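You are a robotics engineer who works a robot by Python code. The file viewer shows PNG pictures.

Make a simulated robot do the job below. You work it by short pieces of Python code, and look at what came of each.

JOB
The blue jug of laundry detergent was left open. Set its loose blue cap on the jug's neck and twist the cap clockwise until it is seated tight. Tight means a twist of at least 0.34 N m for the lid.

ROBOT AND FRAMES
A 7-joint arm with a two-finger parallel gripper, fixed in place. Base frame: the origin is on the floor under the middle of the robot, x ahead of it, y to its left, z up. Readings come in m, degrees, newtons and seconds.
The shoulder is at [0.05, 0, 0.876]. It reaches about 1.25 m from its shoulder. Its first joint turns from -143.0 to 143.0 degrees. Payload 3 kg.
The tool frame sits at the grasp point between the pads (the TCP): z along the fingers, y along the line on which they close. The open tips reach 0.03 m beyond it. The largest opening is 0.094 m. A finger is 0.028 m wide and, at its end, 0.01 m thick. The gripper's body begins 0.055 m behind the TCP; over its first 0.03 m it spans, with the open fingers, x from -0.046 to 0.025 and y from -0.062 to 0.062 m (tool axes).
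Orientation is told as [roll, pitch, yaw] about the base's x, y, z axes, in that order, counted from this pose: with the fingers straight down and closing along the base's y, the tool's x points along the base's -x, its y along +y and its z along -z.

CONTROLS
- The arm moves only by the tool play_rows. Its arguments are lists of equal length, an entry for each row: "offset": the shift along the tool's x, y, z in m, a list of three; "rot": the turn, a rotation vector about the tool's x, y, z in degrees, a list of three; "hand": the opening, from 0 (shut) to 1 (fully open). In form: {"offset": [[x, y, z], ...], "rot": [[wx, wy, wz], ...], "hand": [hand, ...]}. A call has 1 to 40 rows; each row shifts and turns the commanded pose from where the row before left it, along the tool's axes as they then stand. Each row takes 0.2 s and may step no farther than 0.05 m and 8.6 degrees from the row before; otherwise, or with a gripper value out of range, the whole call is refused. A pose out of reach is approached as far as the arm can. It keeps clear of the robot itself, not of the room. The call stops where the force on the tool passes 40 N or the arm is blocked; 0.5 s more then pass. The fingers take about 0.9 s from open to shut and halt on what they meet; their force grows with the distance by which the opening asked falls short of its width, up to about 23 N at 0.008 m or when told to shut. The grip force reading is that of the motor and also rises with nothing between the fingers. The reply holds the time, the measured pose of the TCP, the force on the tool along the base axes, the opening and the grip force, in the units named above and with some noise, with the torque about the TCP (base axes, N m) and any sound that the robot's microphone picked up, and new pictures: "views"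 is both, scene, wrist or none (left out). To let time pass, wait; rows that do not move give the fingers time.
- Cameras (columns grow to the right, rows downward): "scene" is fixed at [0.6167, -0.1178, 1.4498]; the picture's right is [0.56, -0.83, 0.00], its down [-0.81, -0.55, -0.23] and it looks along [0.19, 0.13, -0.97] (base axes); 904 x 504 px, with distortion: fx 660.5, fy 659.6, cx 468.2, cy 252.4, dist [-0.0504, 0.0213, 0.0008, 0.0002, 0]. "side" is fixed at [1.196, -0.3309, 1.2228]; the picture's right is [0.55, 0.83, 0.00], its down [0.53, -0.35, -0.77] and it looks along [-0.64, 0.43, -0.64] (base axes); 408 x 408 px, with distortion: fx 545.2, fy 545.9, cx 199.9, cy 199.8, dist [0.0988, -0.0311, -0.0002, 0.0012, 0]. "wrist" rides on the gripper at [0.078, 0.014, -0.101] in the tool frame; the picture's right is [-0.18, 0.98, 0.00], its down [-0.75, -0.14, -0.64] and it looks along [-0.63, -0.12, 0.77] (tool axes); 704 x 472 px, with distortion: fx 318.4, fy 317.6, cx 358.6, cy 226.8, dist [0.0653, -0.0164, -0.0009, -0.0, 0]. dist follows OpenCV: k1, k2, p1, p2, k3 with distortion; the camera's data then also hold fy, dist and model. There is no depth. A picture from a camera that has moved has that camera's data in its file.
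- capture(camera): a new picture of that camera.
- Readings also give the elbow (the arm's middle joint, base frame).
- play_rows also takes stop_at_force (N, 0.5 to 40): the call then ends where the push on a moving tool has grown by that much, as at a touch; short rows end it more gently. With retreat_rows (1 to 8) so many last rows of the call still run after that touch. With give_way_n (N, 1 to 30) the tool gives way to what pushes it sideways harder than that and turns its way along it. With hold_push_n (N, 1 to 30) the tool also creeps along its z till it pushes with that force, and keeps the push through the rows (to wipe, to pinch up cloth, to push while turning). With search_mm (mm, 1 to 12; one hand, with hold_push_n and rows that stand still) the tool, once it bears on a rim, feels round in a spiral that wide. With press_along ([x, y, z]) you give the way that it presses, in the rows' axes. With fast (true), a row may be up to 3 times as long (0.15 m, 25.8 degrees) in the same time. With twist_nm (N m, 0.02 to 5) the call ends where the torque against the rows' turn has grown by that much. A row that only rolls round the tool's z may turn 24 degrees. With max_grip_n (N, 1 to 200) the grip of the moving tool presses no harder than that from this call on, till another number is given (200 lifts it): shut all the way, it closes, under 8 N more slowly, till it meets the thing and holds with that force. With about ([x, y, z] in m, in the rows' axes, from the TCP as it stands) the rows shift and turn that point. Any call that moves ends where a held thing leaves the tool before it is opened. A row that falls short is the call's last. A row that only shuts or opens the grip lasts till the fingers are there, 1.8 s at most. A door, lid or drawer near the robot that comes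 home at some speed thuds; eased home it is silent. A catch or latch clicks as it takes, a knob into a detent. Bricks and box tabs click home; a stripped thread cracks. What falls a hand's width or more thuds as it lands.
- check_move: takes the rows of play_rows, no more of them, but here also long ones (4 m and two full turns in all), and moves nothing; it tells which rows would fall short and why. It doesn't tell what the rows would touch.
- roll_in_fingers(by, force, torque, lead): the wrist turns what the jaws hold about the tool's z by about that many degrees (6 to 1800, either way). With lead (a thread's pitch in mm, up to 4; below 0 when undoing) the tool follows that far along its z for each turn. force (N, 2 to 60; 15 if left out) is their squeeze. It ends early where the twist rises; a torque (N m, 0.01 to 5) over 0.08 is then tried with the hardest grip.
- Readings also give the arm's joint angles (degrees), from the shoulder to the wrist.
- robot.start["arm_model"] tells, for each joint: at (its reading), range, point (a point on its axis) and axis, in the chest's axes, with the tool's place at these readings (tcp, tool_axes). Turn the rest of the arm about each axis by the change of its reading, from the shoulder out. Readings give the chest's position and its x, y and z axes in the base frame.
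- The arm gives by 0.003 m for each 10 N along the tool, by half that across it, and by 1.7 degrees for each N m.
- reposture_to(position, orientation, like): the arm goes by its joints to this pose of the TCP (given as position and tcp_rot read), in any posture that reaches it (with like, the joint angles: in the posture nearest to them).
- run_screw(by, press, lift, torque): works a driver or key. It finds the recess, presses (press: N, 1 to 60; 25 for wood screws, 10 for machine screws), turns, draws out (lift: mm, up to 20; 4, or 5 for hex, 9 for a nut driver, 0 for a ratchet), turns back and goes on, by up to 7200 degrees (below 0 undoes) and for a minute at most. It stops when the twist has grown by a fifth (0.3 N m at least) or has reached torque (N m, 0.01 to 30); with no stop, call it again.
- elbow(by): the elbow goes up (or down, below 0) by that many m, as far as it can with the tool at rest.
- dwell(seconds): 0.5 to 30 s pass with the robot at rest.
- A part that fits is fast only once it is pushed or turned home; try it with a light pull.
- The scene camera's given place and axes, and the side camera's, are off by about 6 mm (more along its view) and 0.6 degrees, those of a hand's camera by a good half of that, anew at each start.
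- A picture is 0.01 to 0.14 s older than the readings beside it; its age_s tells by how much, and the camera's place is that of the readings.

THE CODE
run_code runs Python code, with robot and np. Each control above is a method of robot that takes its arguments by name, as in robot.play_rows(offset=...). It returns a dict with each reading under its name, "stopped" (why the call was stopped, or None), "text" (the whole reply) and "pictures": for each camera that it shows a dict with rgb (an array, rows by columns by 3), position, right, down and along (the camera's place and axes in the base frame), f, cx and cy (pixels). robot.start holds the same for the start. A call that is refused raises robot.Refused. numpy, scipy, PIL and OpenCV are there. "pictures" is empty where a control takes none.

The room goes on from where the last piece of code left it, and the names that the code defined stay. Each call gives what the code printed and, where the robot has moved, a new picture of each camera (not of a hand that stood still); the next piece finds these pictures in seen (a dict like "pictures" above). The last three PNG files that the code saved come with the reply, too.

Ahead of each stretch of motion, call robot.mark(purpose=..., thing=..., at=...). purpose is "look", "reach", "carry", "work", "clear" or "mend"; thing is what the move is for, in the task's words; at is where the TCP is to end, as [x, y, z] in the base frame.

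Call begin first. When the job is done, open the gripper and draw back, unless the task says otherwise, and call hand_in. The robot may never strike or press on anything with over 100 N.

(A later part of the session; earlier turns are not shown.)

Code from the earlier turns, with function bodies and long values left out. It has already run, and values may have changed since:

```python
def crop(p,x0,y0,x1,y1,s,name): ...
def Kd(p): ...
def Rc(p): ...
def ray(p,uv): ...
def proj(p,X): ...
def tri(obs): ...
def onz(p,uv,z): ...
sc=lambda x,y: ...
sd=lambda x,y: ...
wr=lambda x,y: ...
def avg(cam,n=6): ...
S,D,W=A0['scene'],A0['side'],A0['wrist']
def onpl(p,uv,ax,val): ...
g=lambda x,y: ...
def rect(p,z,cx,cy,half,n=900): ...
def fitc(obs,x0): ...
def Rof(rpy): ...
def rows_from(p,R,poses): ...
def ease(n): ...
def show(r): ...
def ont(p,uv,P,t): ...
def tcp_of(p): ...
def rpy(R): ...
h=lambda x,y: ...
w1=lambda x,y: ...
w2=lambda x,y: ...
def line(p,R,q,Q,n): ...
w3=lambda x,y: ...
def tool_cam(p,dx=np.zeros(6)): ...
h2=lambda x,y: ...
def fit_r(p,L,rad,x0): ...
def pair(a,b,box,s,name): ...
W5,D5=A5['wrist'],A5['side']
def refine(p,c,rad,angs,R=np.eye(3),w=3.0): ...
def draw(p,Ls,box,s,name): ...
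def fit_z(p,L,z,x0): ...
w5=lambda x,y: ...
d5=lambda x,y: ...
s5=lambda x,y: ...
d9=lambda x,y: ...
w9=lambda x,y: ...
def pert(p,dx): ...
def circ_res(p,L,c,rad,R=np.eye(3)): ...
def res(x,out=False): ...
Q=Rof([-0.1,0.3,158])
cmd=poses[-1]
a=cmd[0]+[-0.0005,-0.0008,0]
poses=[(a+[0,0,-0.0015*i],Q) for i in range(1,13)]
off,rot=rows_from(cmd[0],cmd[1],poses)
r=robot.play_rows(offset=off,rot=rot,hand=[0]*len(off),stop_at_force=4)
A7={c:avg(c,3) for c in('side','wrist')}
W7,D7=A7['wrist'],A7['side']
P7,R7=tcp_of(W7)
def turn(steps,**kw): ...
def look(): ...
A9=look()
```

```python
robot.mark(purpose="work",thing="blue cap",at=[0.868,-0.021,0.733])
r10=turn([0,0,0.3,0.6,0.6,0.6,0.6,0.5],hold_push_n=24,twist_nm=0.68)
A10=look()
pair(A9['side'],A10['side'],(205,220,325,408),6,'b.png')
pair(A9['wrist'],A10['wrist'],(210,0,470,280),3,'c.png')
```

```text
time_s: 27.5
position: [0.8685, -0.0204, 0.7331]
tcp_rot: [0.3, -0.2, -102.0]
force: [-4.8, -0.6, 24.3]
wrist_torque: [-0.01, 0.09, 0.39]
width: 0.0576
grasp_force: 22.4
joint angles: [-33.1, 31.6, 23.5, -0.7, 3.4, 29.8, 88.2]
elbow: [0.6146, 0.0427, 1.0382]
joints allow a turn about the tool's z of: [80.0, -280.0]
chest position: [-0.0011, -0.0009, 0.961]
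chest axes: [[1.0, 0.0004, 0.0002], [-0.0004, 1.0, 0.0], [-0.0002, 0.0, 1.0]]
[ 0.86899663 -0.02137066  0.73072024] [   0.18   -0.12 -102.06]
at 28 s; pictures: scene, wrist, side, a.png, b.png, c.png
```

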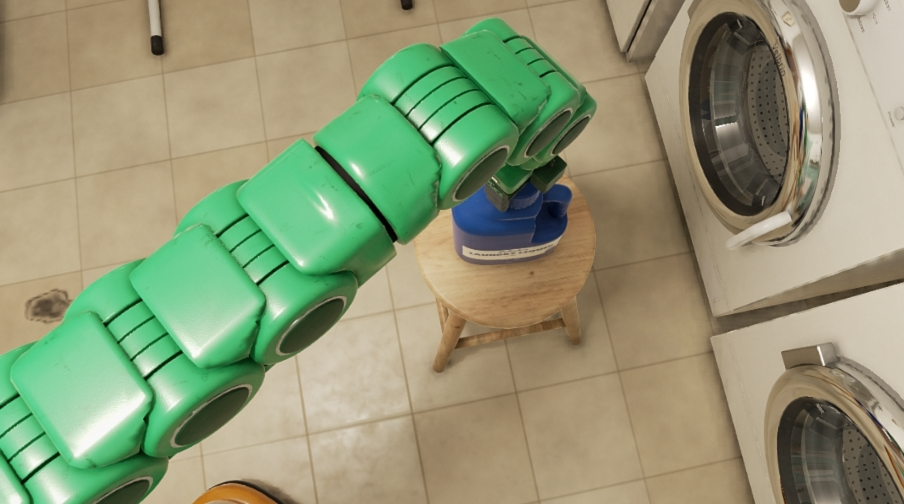

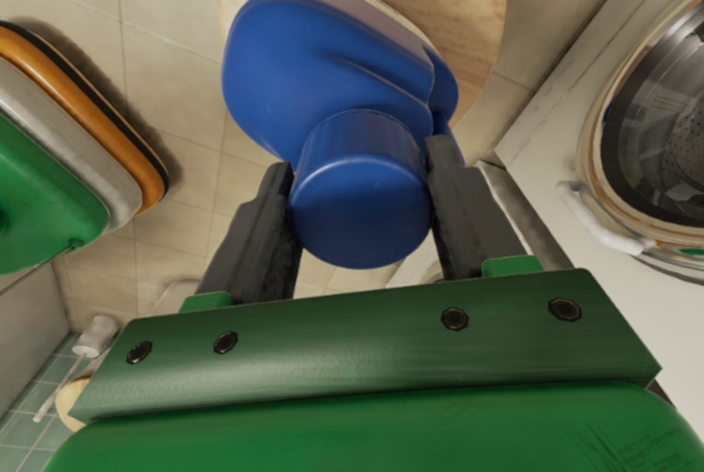

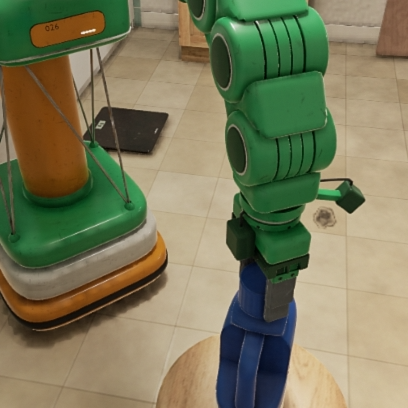

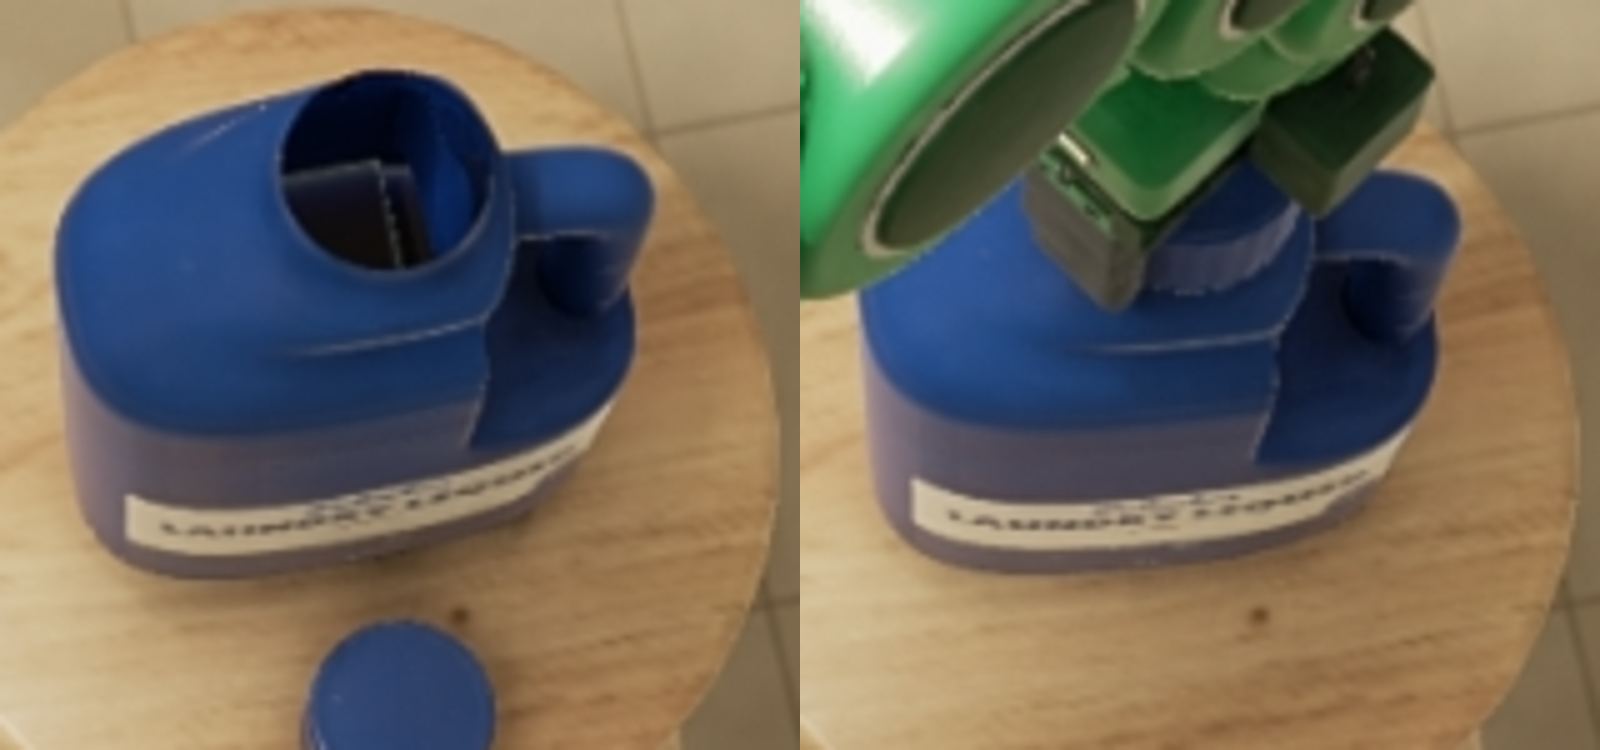

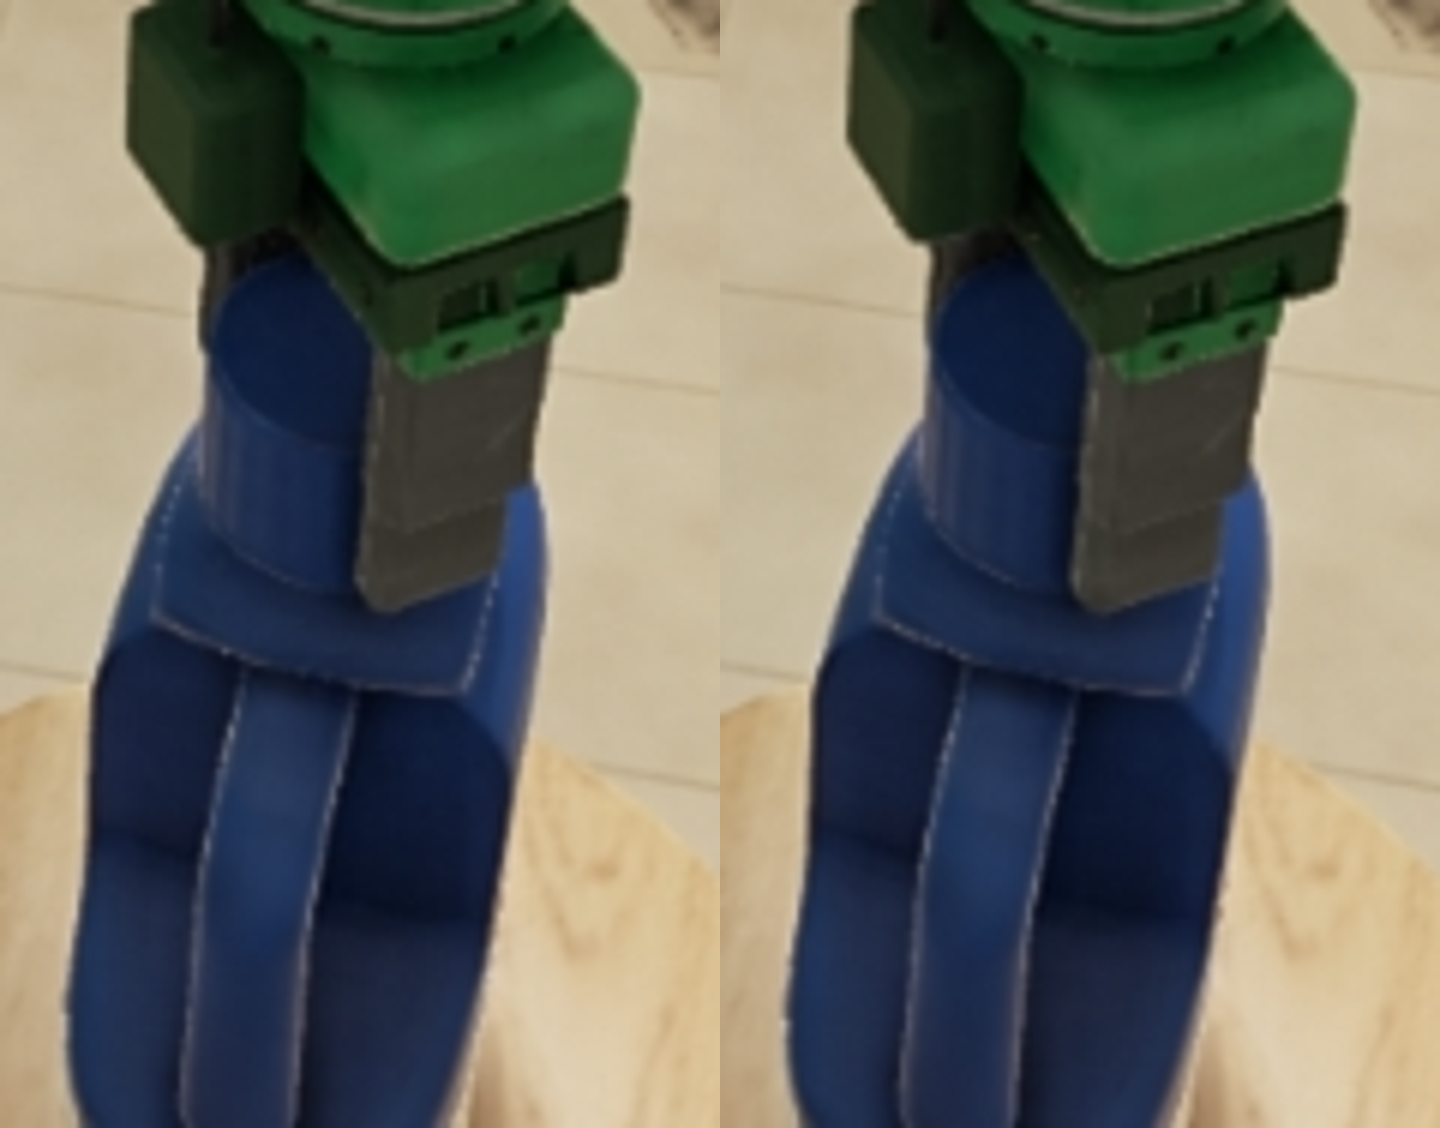

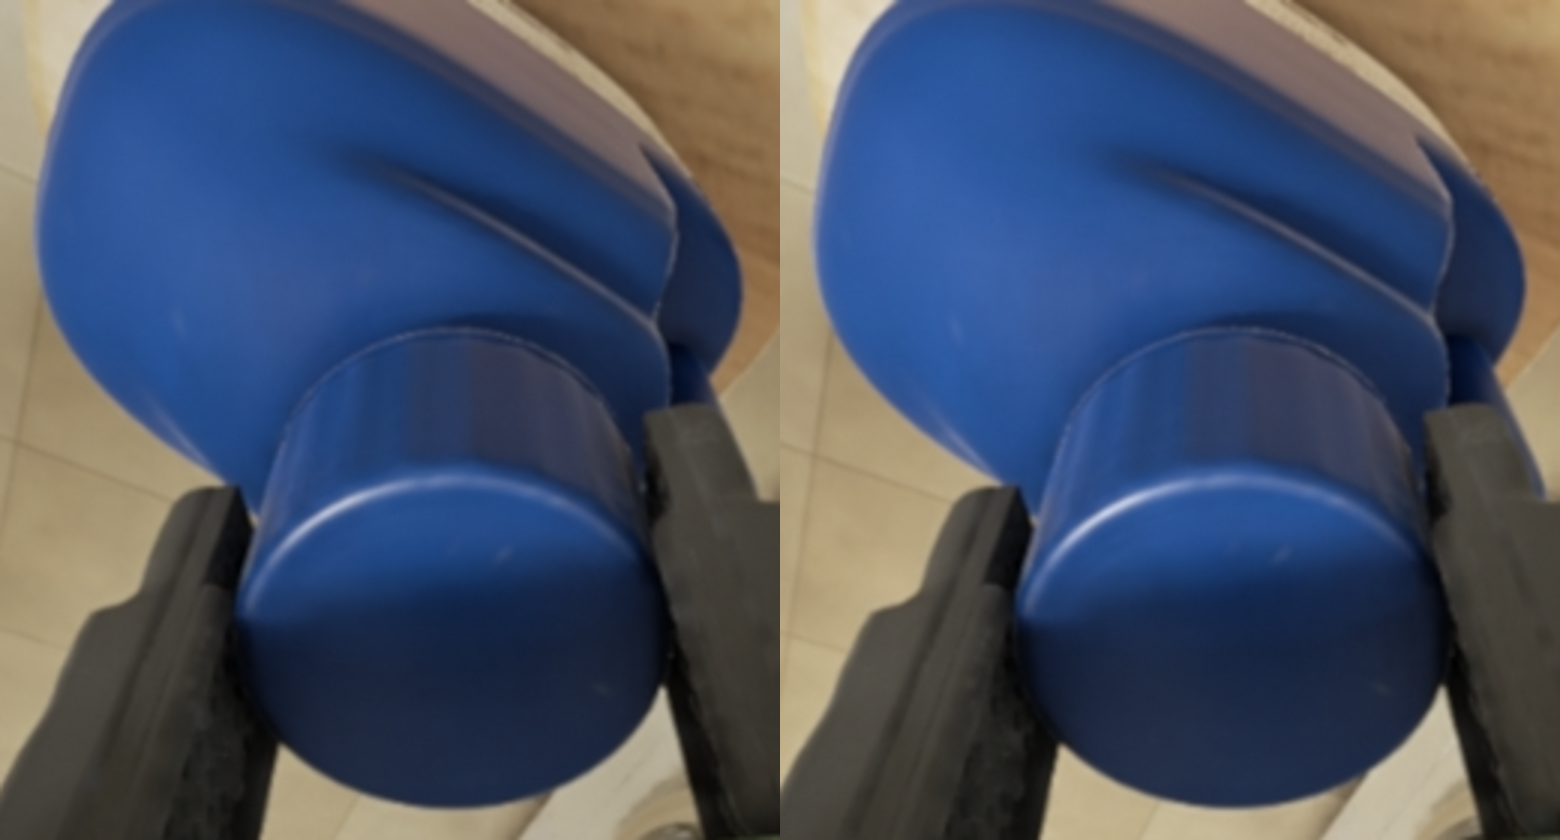

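```python
r11=turn([0.6]*6,hold_push_n=24,twist_nm=0.14)
A11=look()
pair(A10['side'],A11['side'],(205,220,325,408),6,'b.png')
pair(A10['wrist'],A11['wrist'],(210,0,470,280),3,'c.png')
```

```text
time_s: 28.9
position: [0.8671, -0.0199, 0.733]
tcp_rot: [0.2, -0.1, -105.3]
force: [-1.0, -2.1, 21.8]
wrist_torque: [-0.19, 0.33, 0.43]
width: 0.0576
grasp_force: 22.9
joint angles: [-33.3, 31.7, 23.6, -0.8, 3.6, 29.9, 91.5]
elbow: [0.6149, 0.0439, 1.0427]
joints allow a turn about the tool's z of: [80.0, -290.0]
chest position: [-0.0011, -0.0009, 0.961]
chest axes: [[1.0, 0.0004, 0.0002], [-0.0004, 1.0, 0.0], [-0.0002, 0.0, 1.0]]
[ 0.8694871  -0.02084227  0.73109925] [   0.21   -0.11 -105.43]
at 29 s; pictures: scene, wrist, side, a.png, b.png, c.png
```

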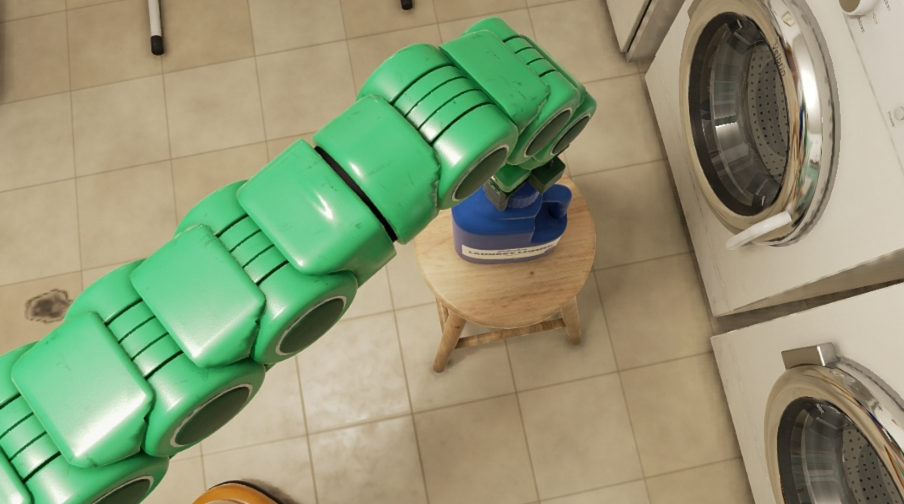

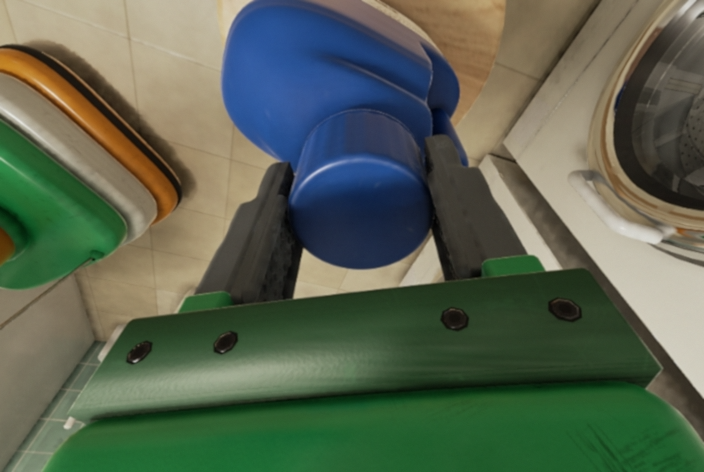

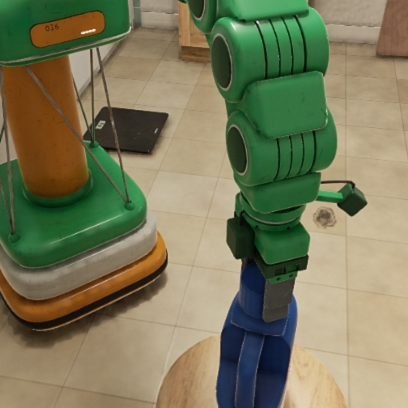

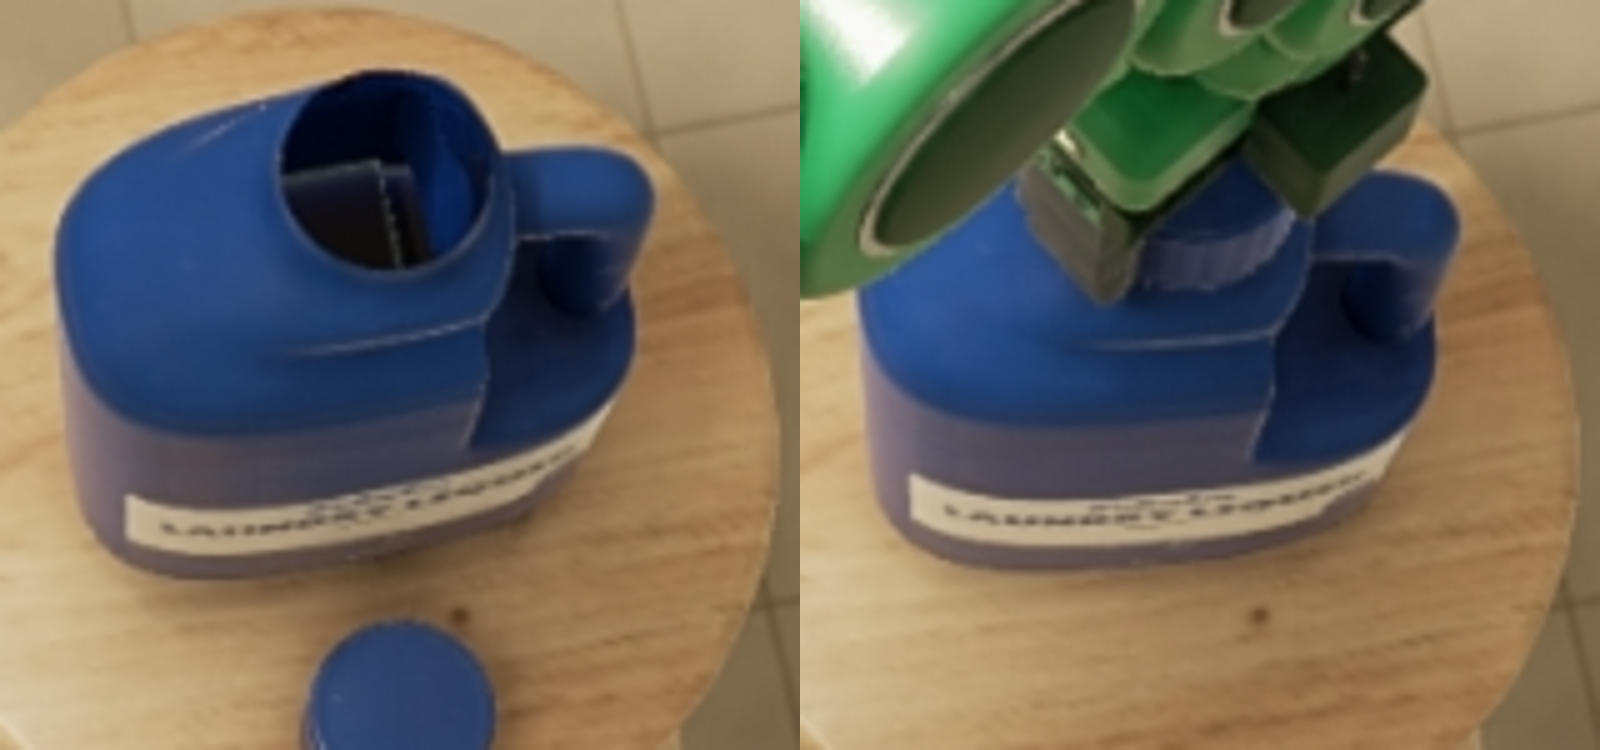

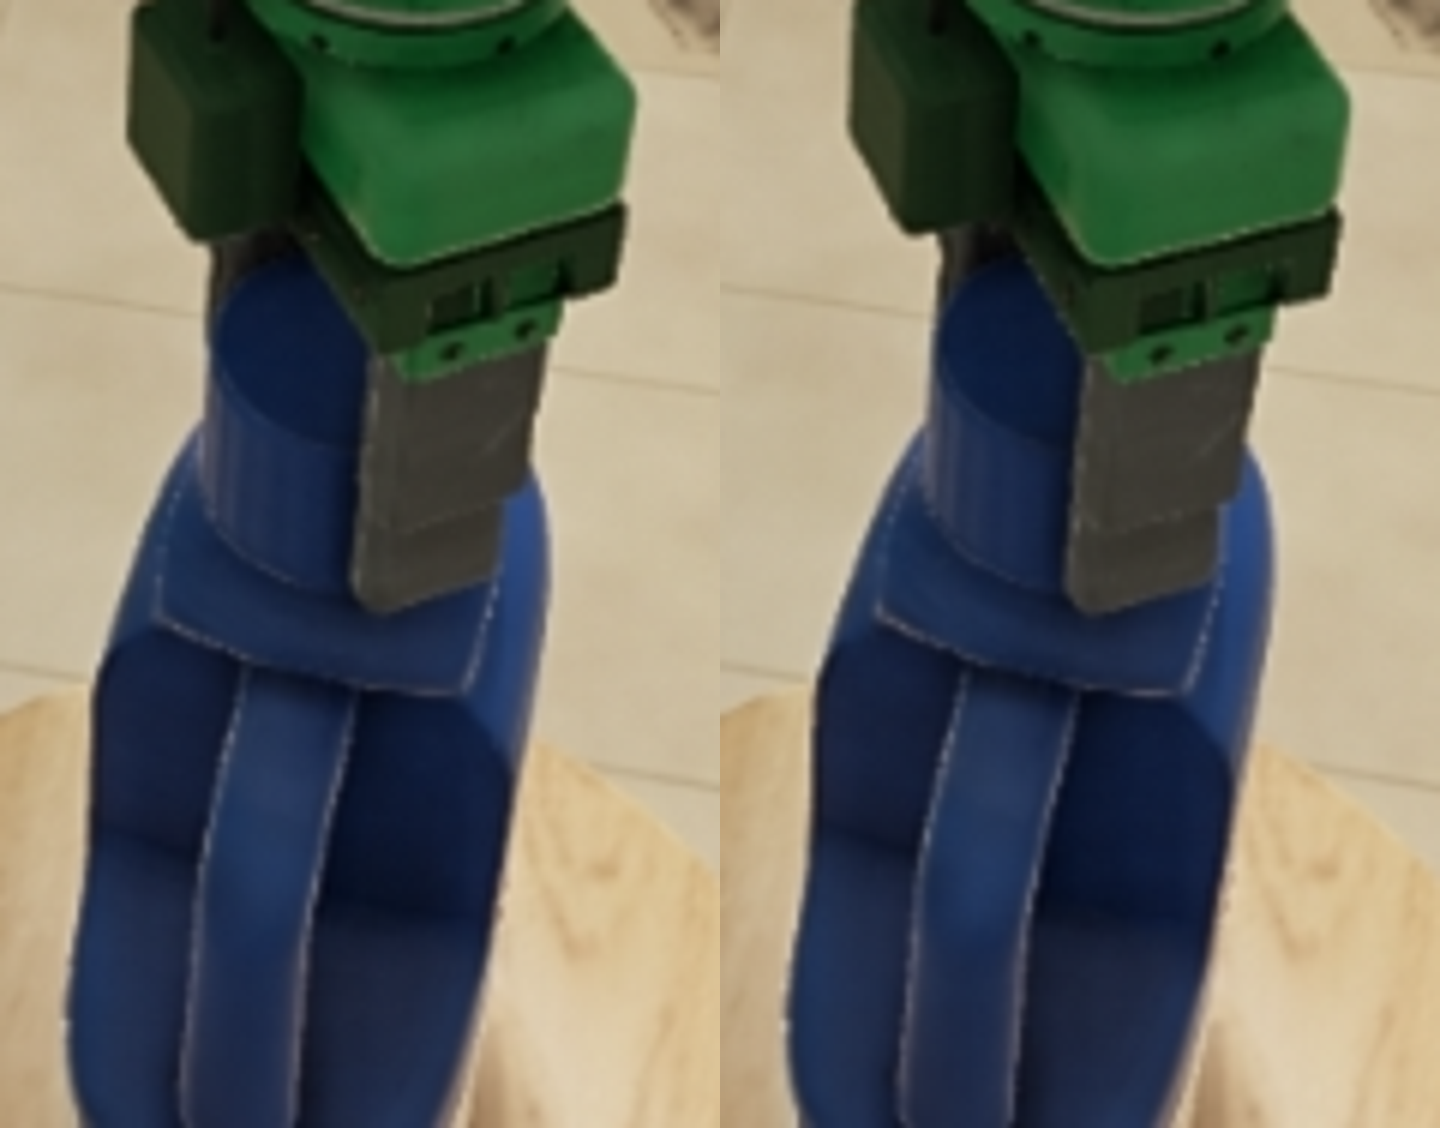

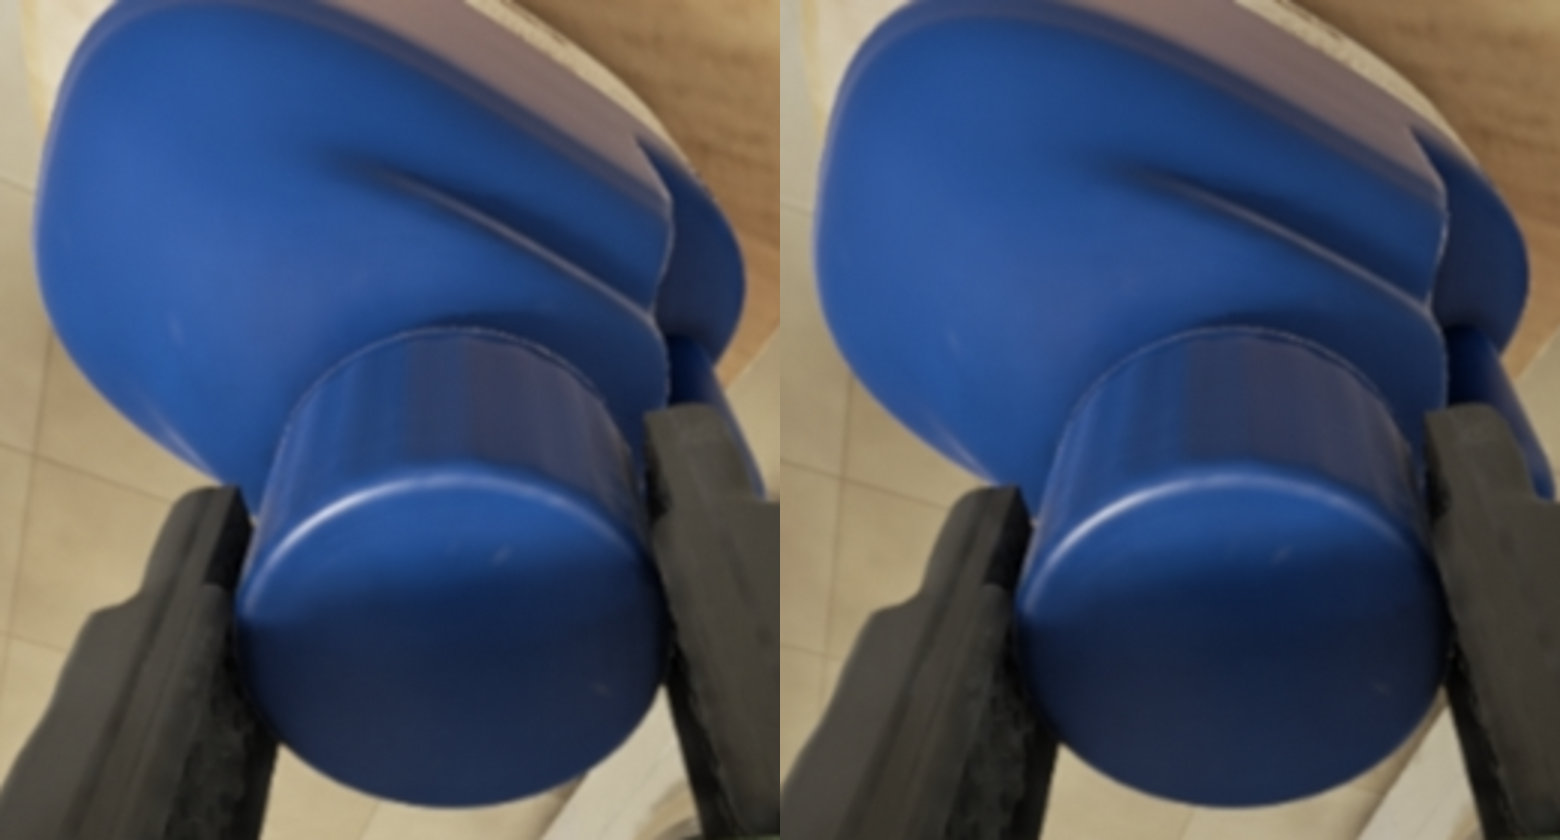

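```python
r12=turn([0.2]+[0.7]*6,hold_push_n=29,twist_nm=0.13)
A12=look()
pair(A11['side'],A12['side'],(205,220,325,408),6,'b.png')
pair(A11['wrist'],A12['wrist'],(210,0,470,280),3,'c.png')
```

```text
time_s: 30.6
position: [0.8697, -0.0206, 0.7328]
tcp_rot: [0.0, -0.1, -109.7]
force: [-4.5, 2.4, 29.1]
wrist_torque: [-0.04, 0.22, 0.49]
width: 0.0578
grasp_force: 22.6
joint angles: [-32.9, 31.9, 23.4, -1.1, 4.1, 30.2, 96.1]
elbow: [0.6153, 0.0439, 1.0396]
joints allow a turn about the tool's z of: [70.0, -290.0]
chest position: [-0.0012, -0.0008, 0.961]
chest axes: [[1.0, 0.0004, 0.0003], [-0.0004, 1.0, -0.0001], [-0.0003, 0.0001, 1.0]]
[ 0.86964503 -0.02152063  0.7327825 ] [ 1.0000e-02 -1.4000e-01 -1.0982e+02]
at 31 s; pictures: scene, wrist, side, a.png, b.png, c.png
```

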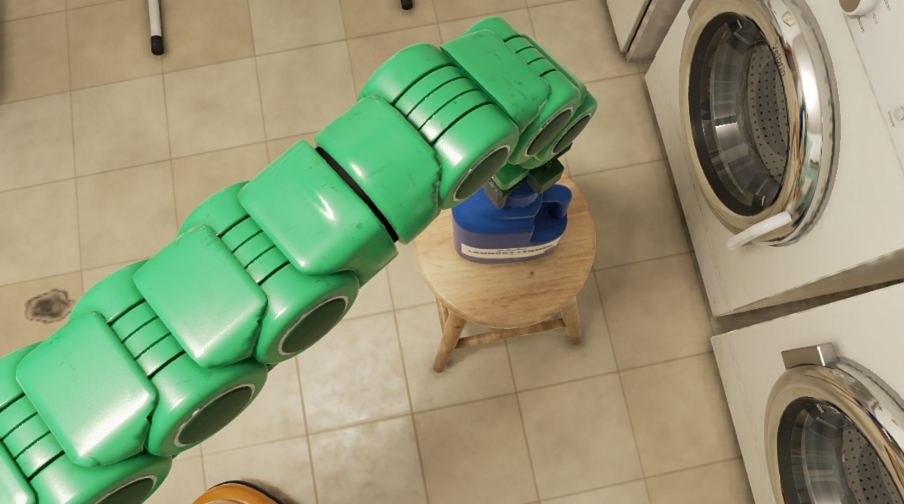

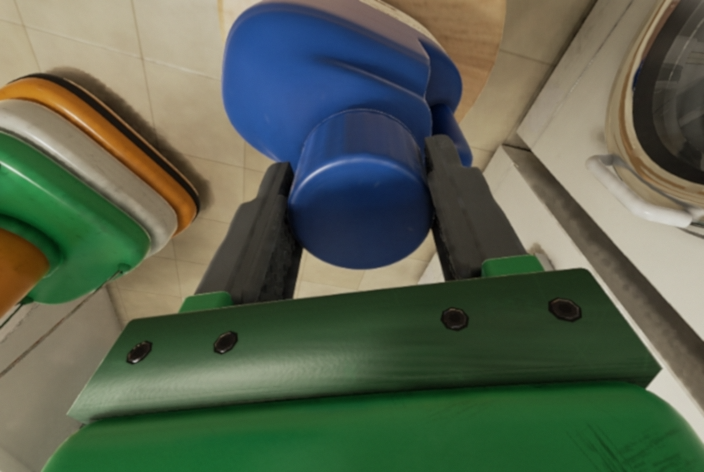

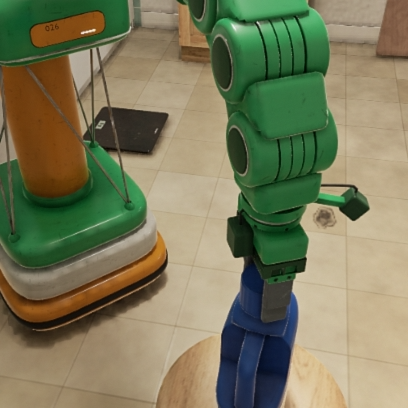

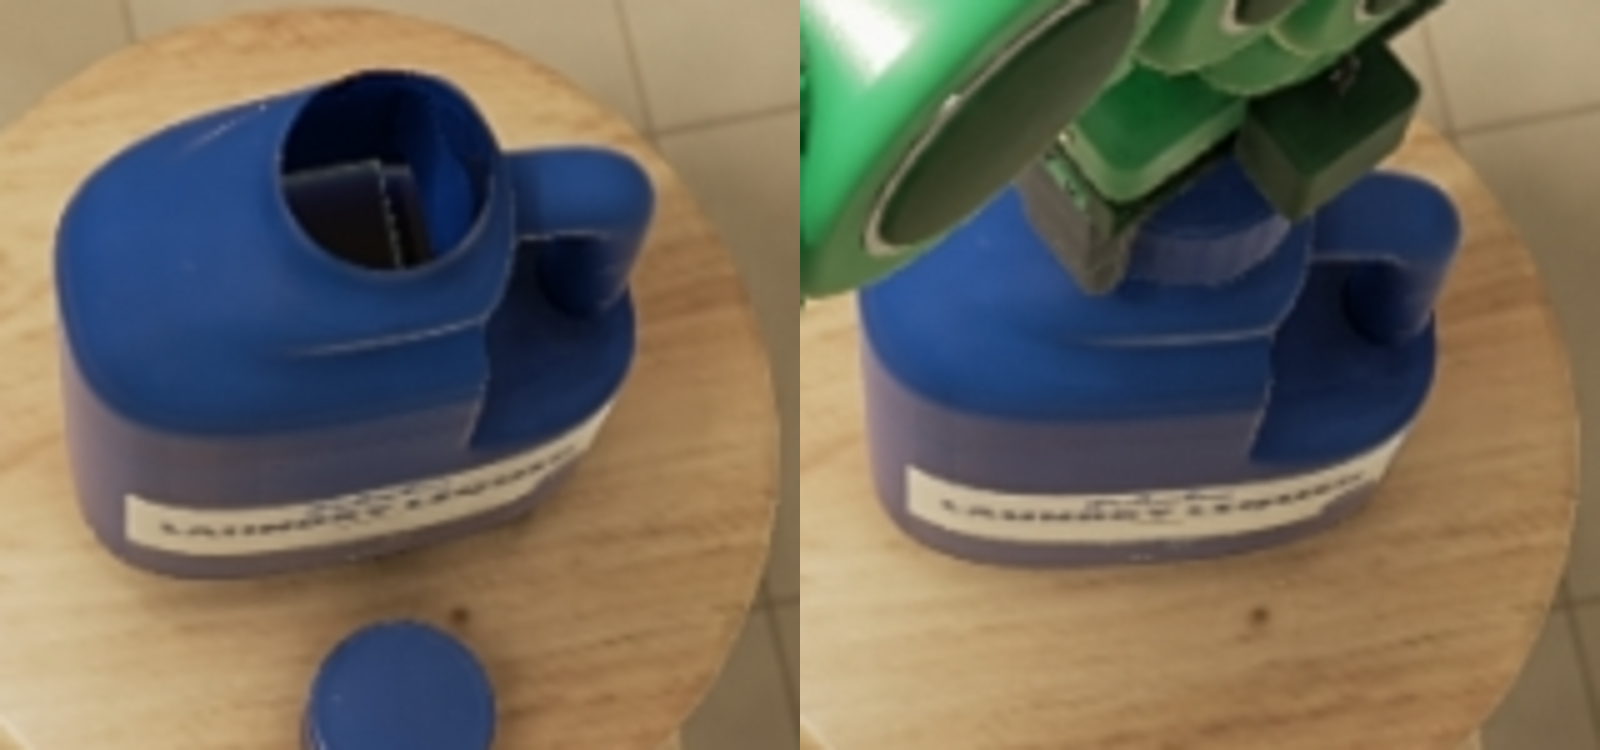

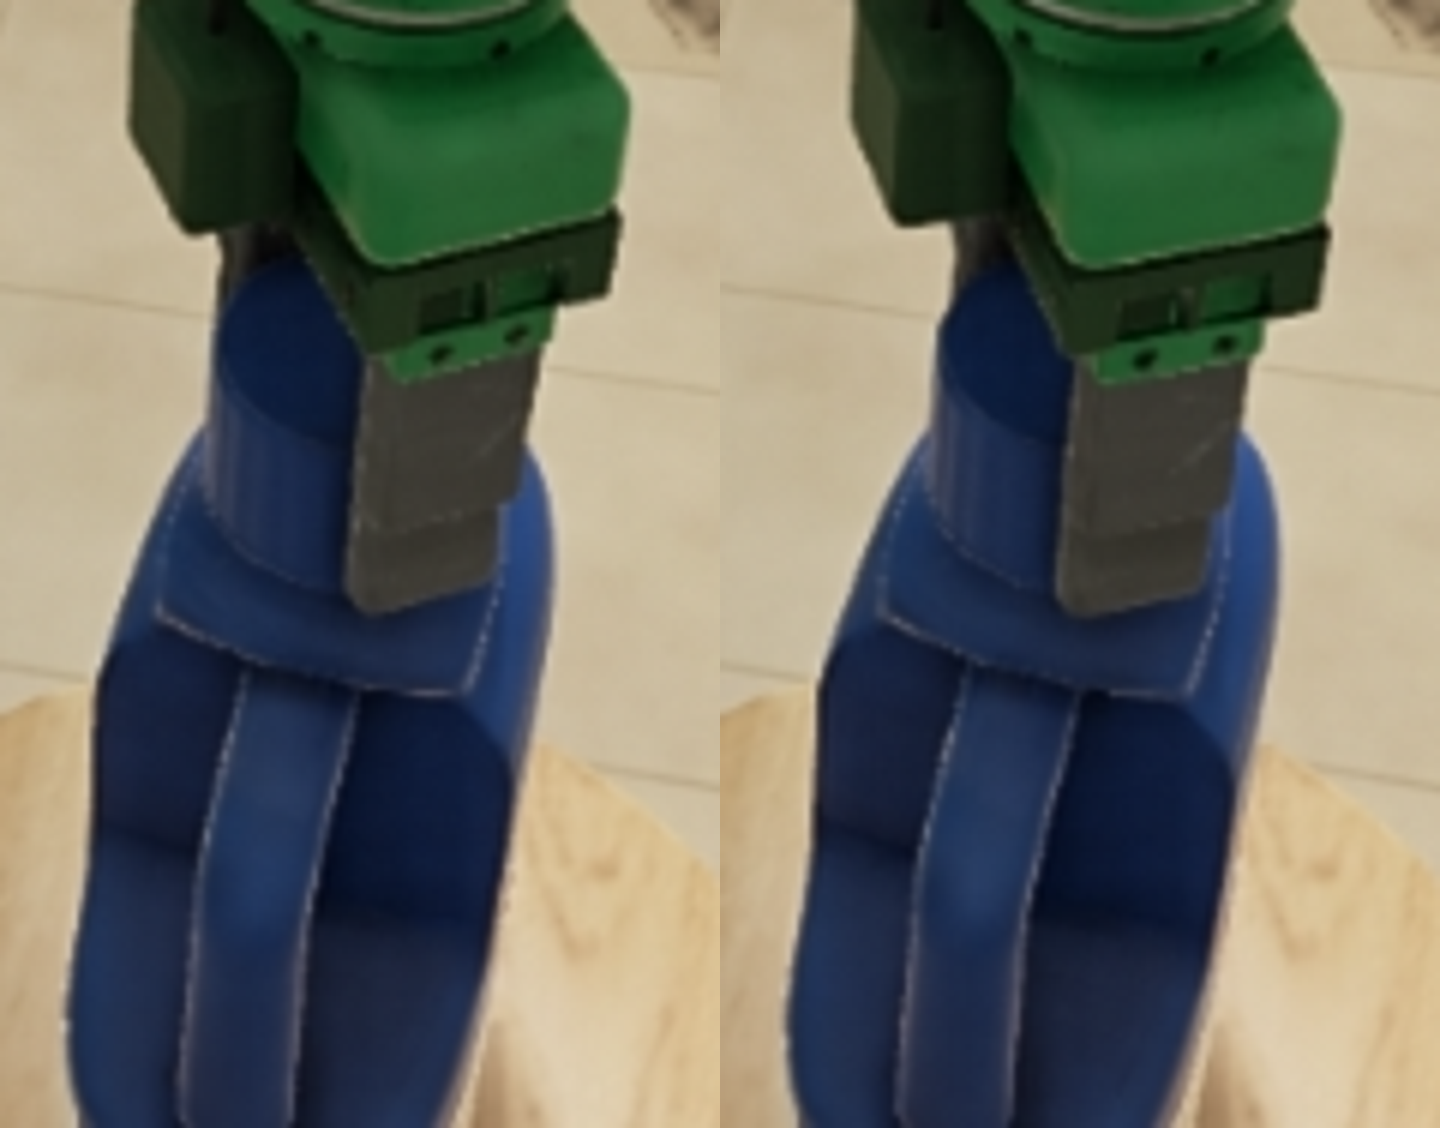

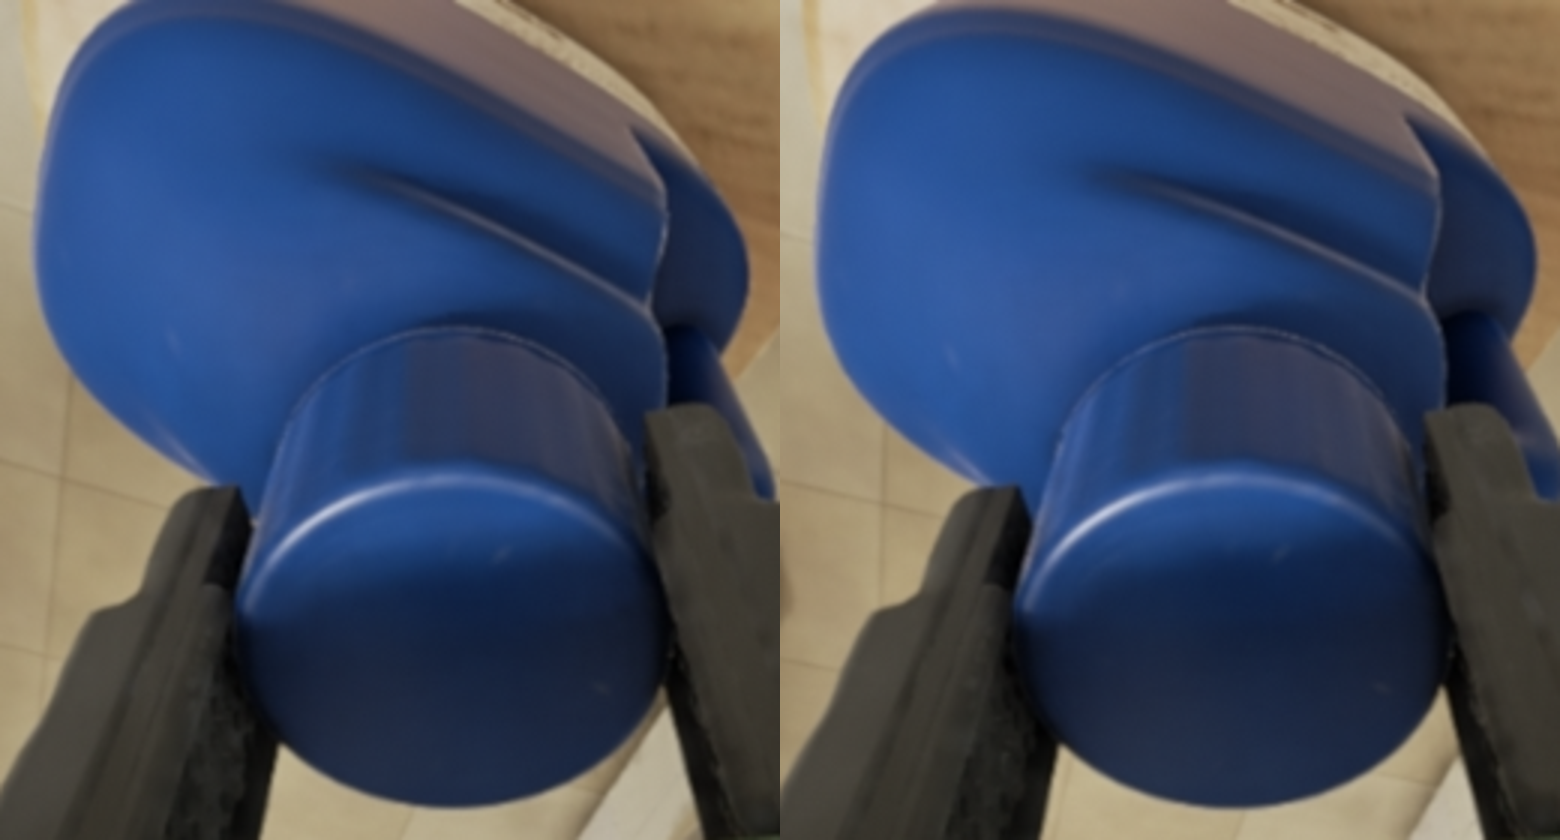

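```python
Pn=np.array(r12['position']);Rn=Rof(r12['tcp_rot']);endp=Pn+[-0.09,0,0.16]
robot.mark(purpose="clear",thing="blue cap",at=endp.tolist())
r=robot.play_rows(offset=[[0,0,-0.004],[0,0,-0.004]],rot=[[0,0,-0.6],[0,0,-0.2]],hand=[0,0]);show(r)
if r['force'][2]>-2:
    r=robot.play_rows(offset=[[0,0,0]],rot=[[0,0,0]],hand=[1]);show(r)
    c1=Pn+[0,0,0.08];c2=Pn+[0,0,0.14]
    poses=[((1-s)**3*Pn+3*s*(1-s)**2*c1+3*s*s*(1-s)*c2+s**3*endp,Rn) for s in ease(9)]
    off,rot=rows_from(Pn,Rn,poses)
    r=robot.play_rows(offset=off,rot=rot,hand=[1]*9);print(r['text'])
A13=look()
```

```text
{'stopped': None, 'time_s': 31.3, 'position': [0.8696, -0.0207, 0.7328], 'tcp_rot': [0.1, -0.1, -109.7], 'force': [-0.9, 3.8, 5.8], 'wrist_torque': [-0.09, 0.0, 0.03], 'width': 0.0578, 'grasp_force': 22.8, 'joint angles': [-33.0, 31.9, 23.4, -1.0, 4.0, 30.1, 96.0], 'elbow': [0.6135, 0.0439, 1.0379], "joints allow a turn about the tool's z of": [70.0, -290.0]}
{'stopped': None, 'time_s': 32.5, 'position': [0.8698, -0.0206, 0.7325], 'tcp_rot': [0.1, -0.1, -109.7], 'force': [0.0, -0.6, 0.1], 'mean force': [-0.18, 0.37, 0.4], 'wrist_torque': [0.0, -0.02, 0.03], 'width': 0.0934, 'grasp_force': 0.0, 'joint angles': [-32.9, 31.9, 23.4, -1.0, 4.0, 30.1, 96.1], 'elbow': [0.6132, 0.0436, 1.0407], "joints allow a turn about the tool's z of": [70.0, -290.0]}
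time_s: 35.0
position: [0.7761, -0.0212, 0.8897]
tcp_rot: [0.3, 0.0, -110.1]
force: [0.2, -0.7, -0.2]
wrist_torque: [-0.02, -0.02, -0.01]
width: 0.0934
grasp_force: 0.0
joint angles: [-55.0, 20.6, 36.2, 2.4, -26.8, 29.8, 95.0]
elbow: [0.5215, 0.0486, 1.199]
joints allow a turn about the tool's z of: [70.0, -280.0]
chest position: [-0.0009, -0.0009, 0.961]
chest axes: [[1.0, 0.0004, -0.0001], [-0.0004, 1.0, 0.0], [0.0001, 0.0, 1.0]]
[ 0.77726676 -0.02372697  0.88857574] [ 3.1000e-01 -3.0000e-02 -1.1027e+02]
at 35 s; pictures: scene, wrist, side, a.png, b.png
```

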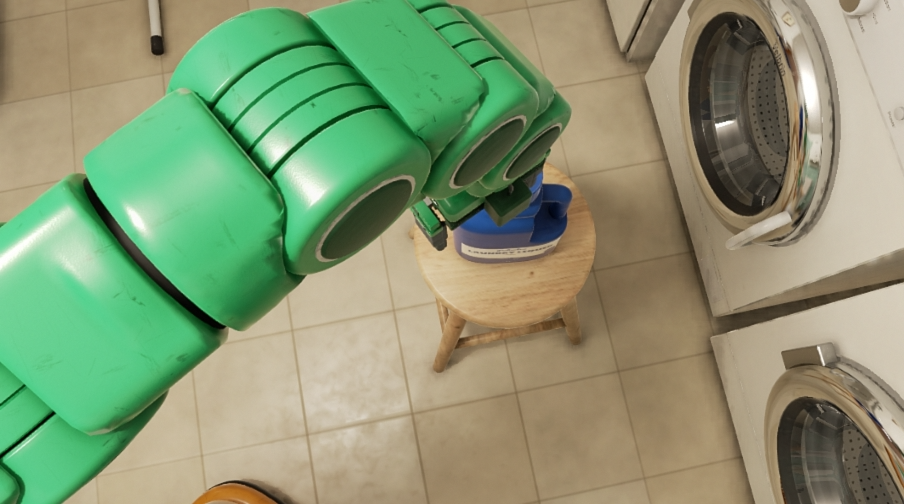

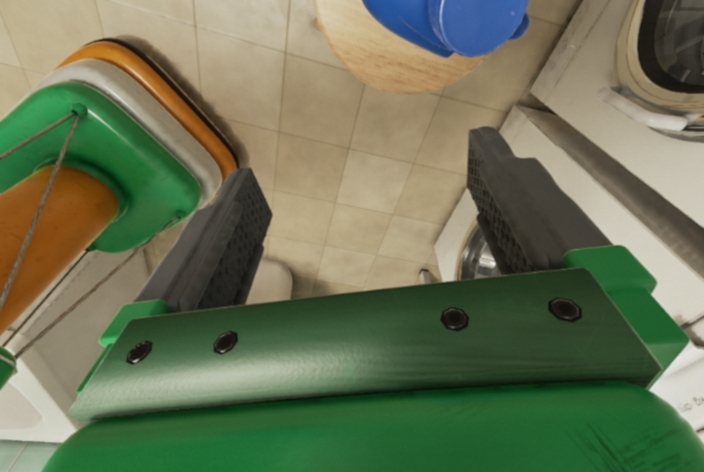

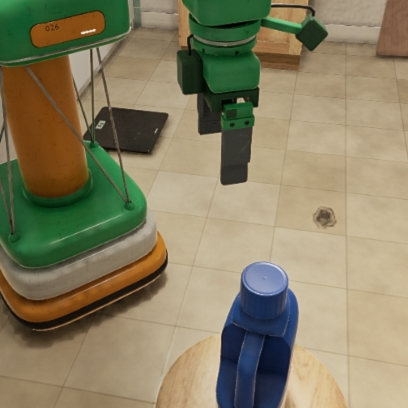

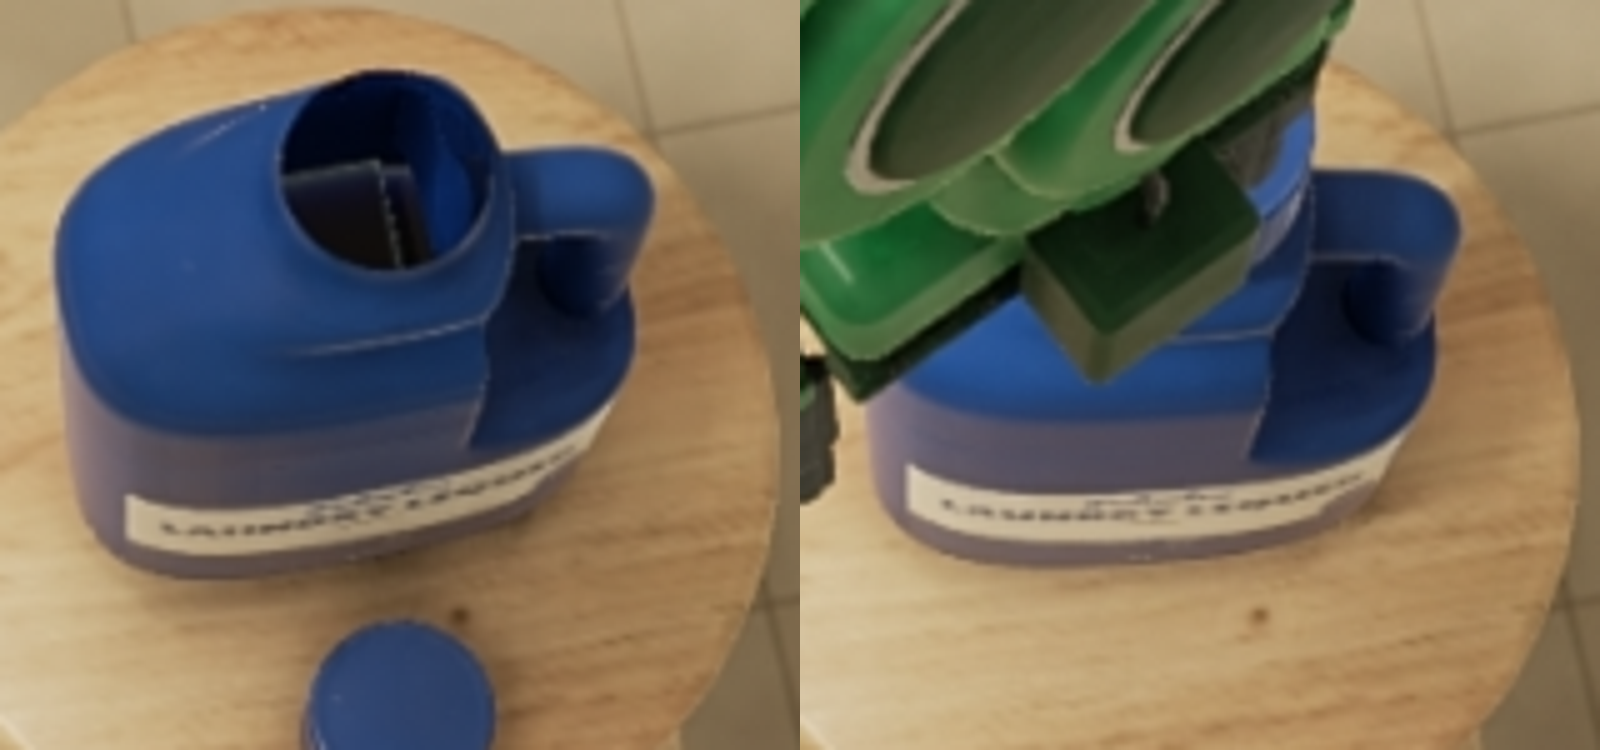

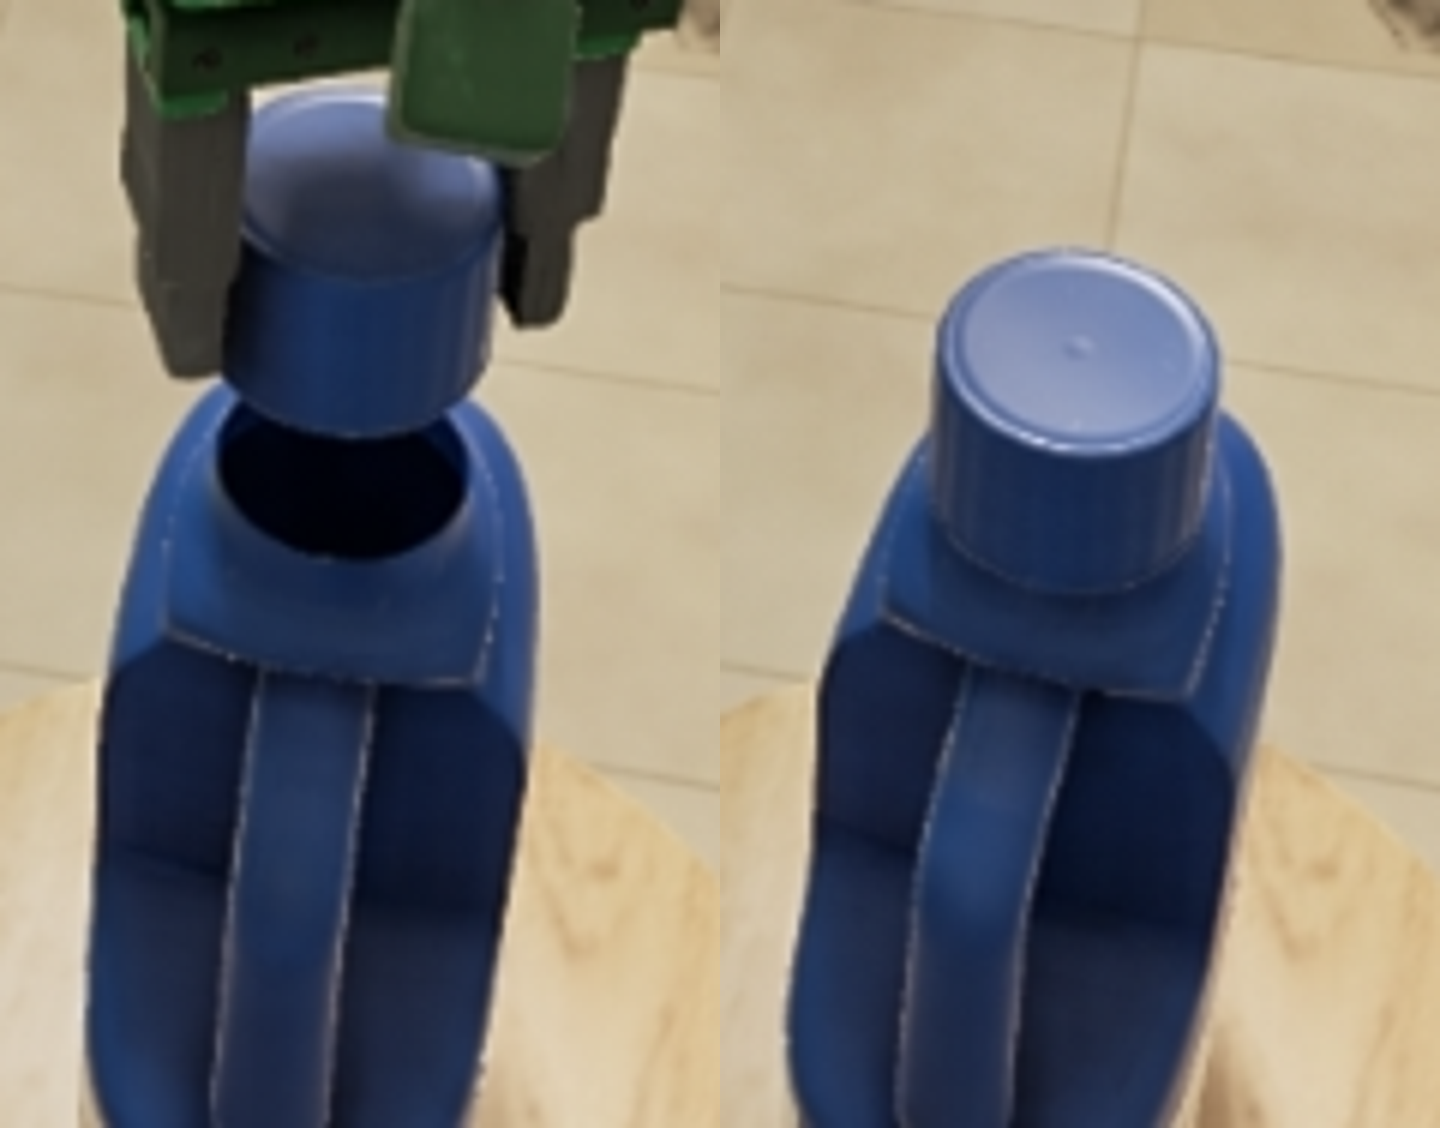

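Request:
hand_in()

```text
Handed in.
```

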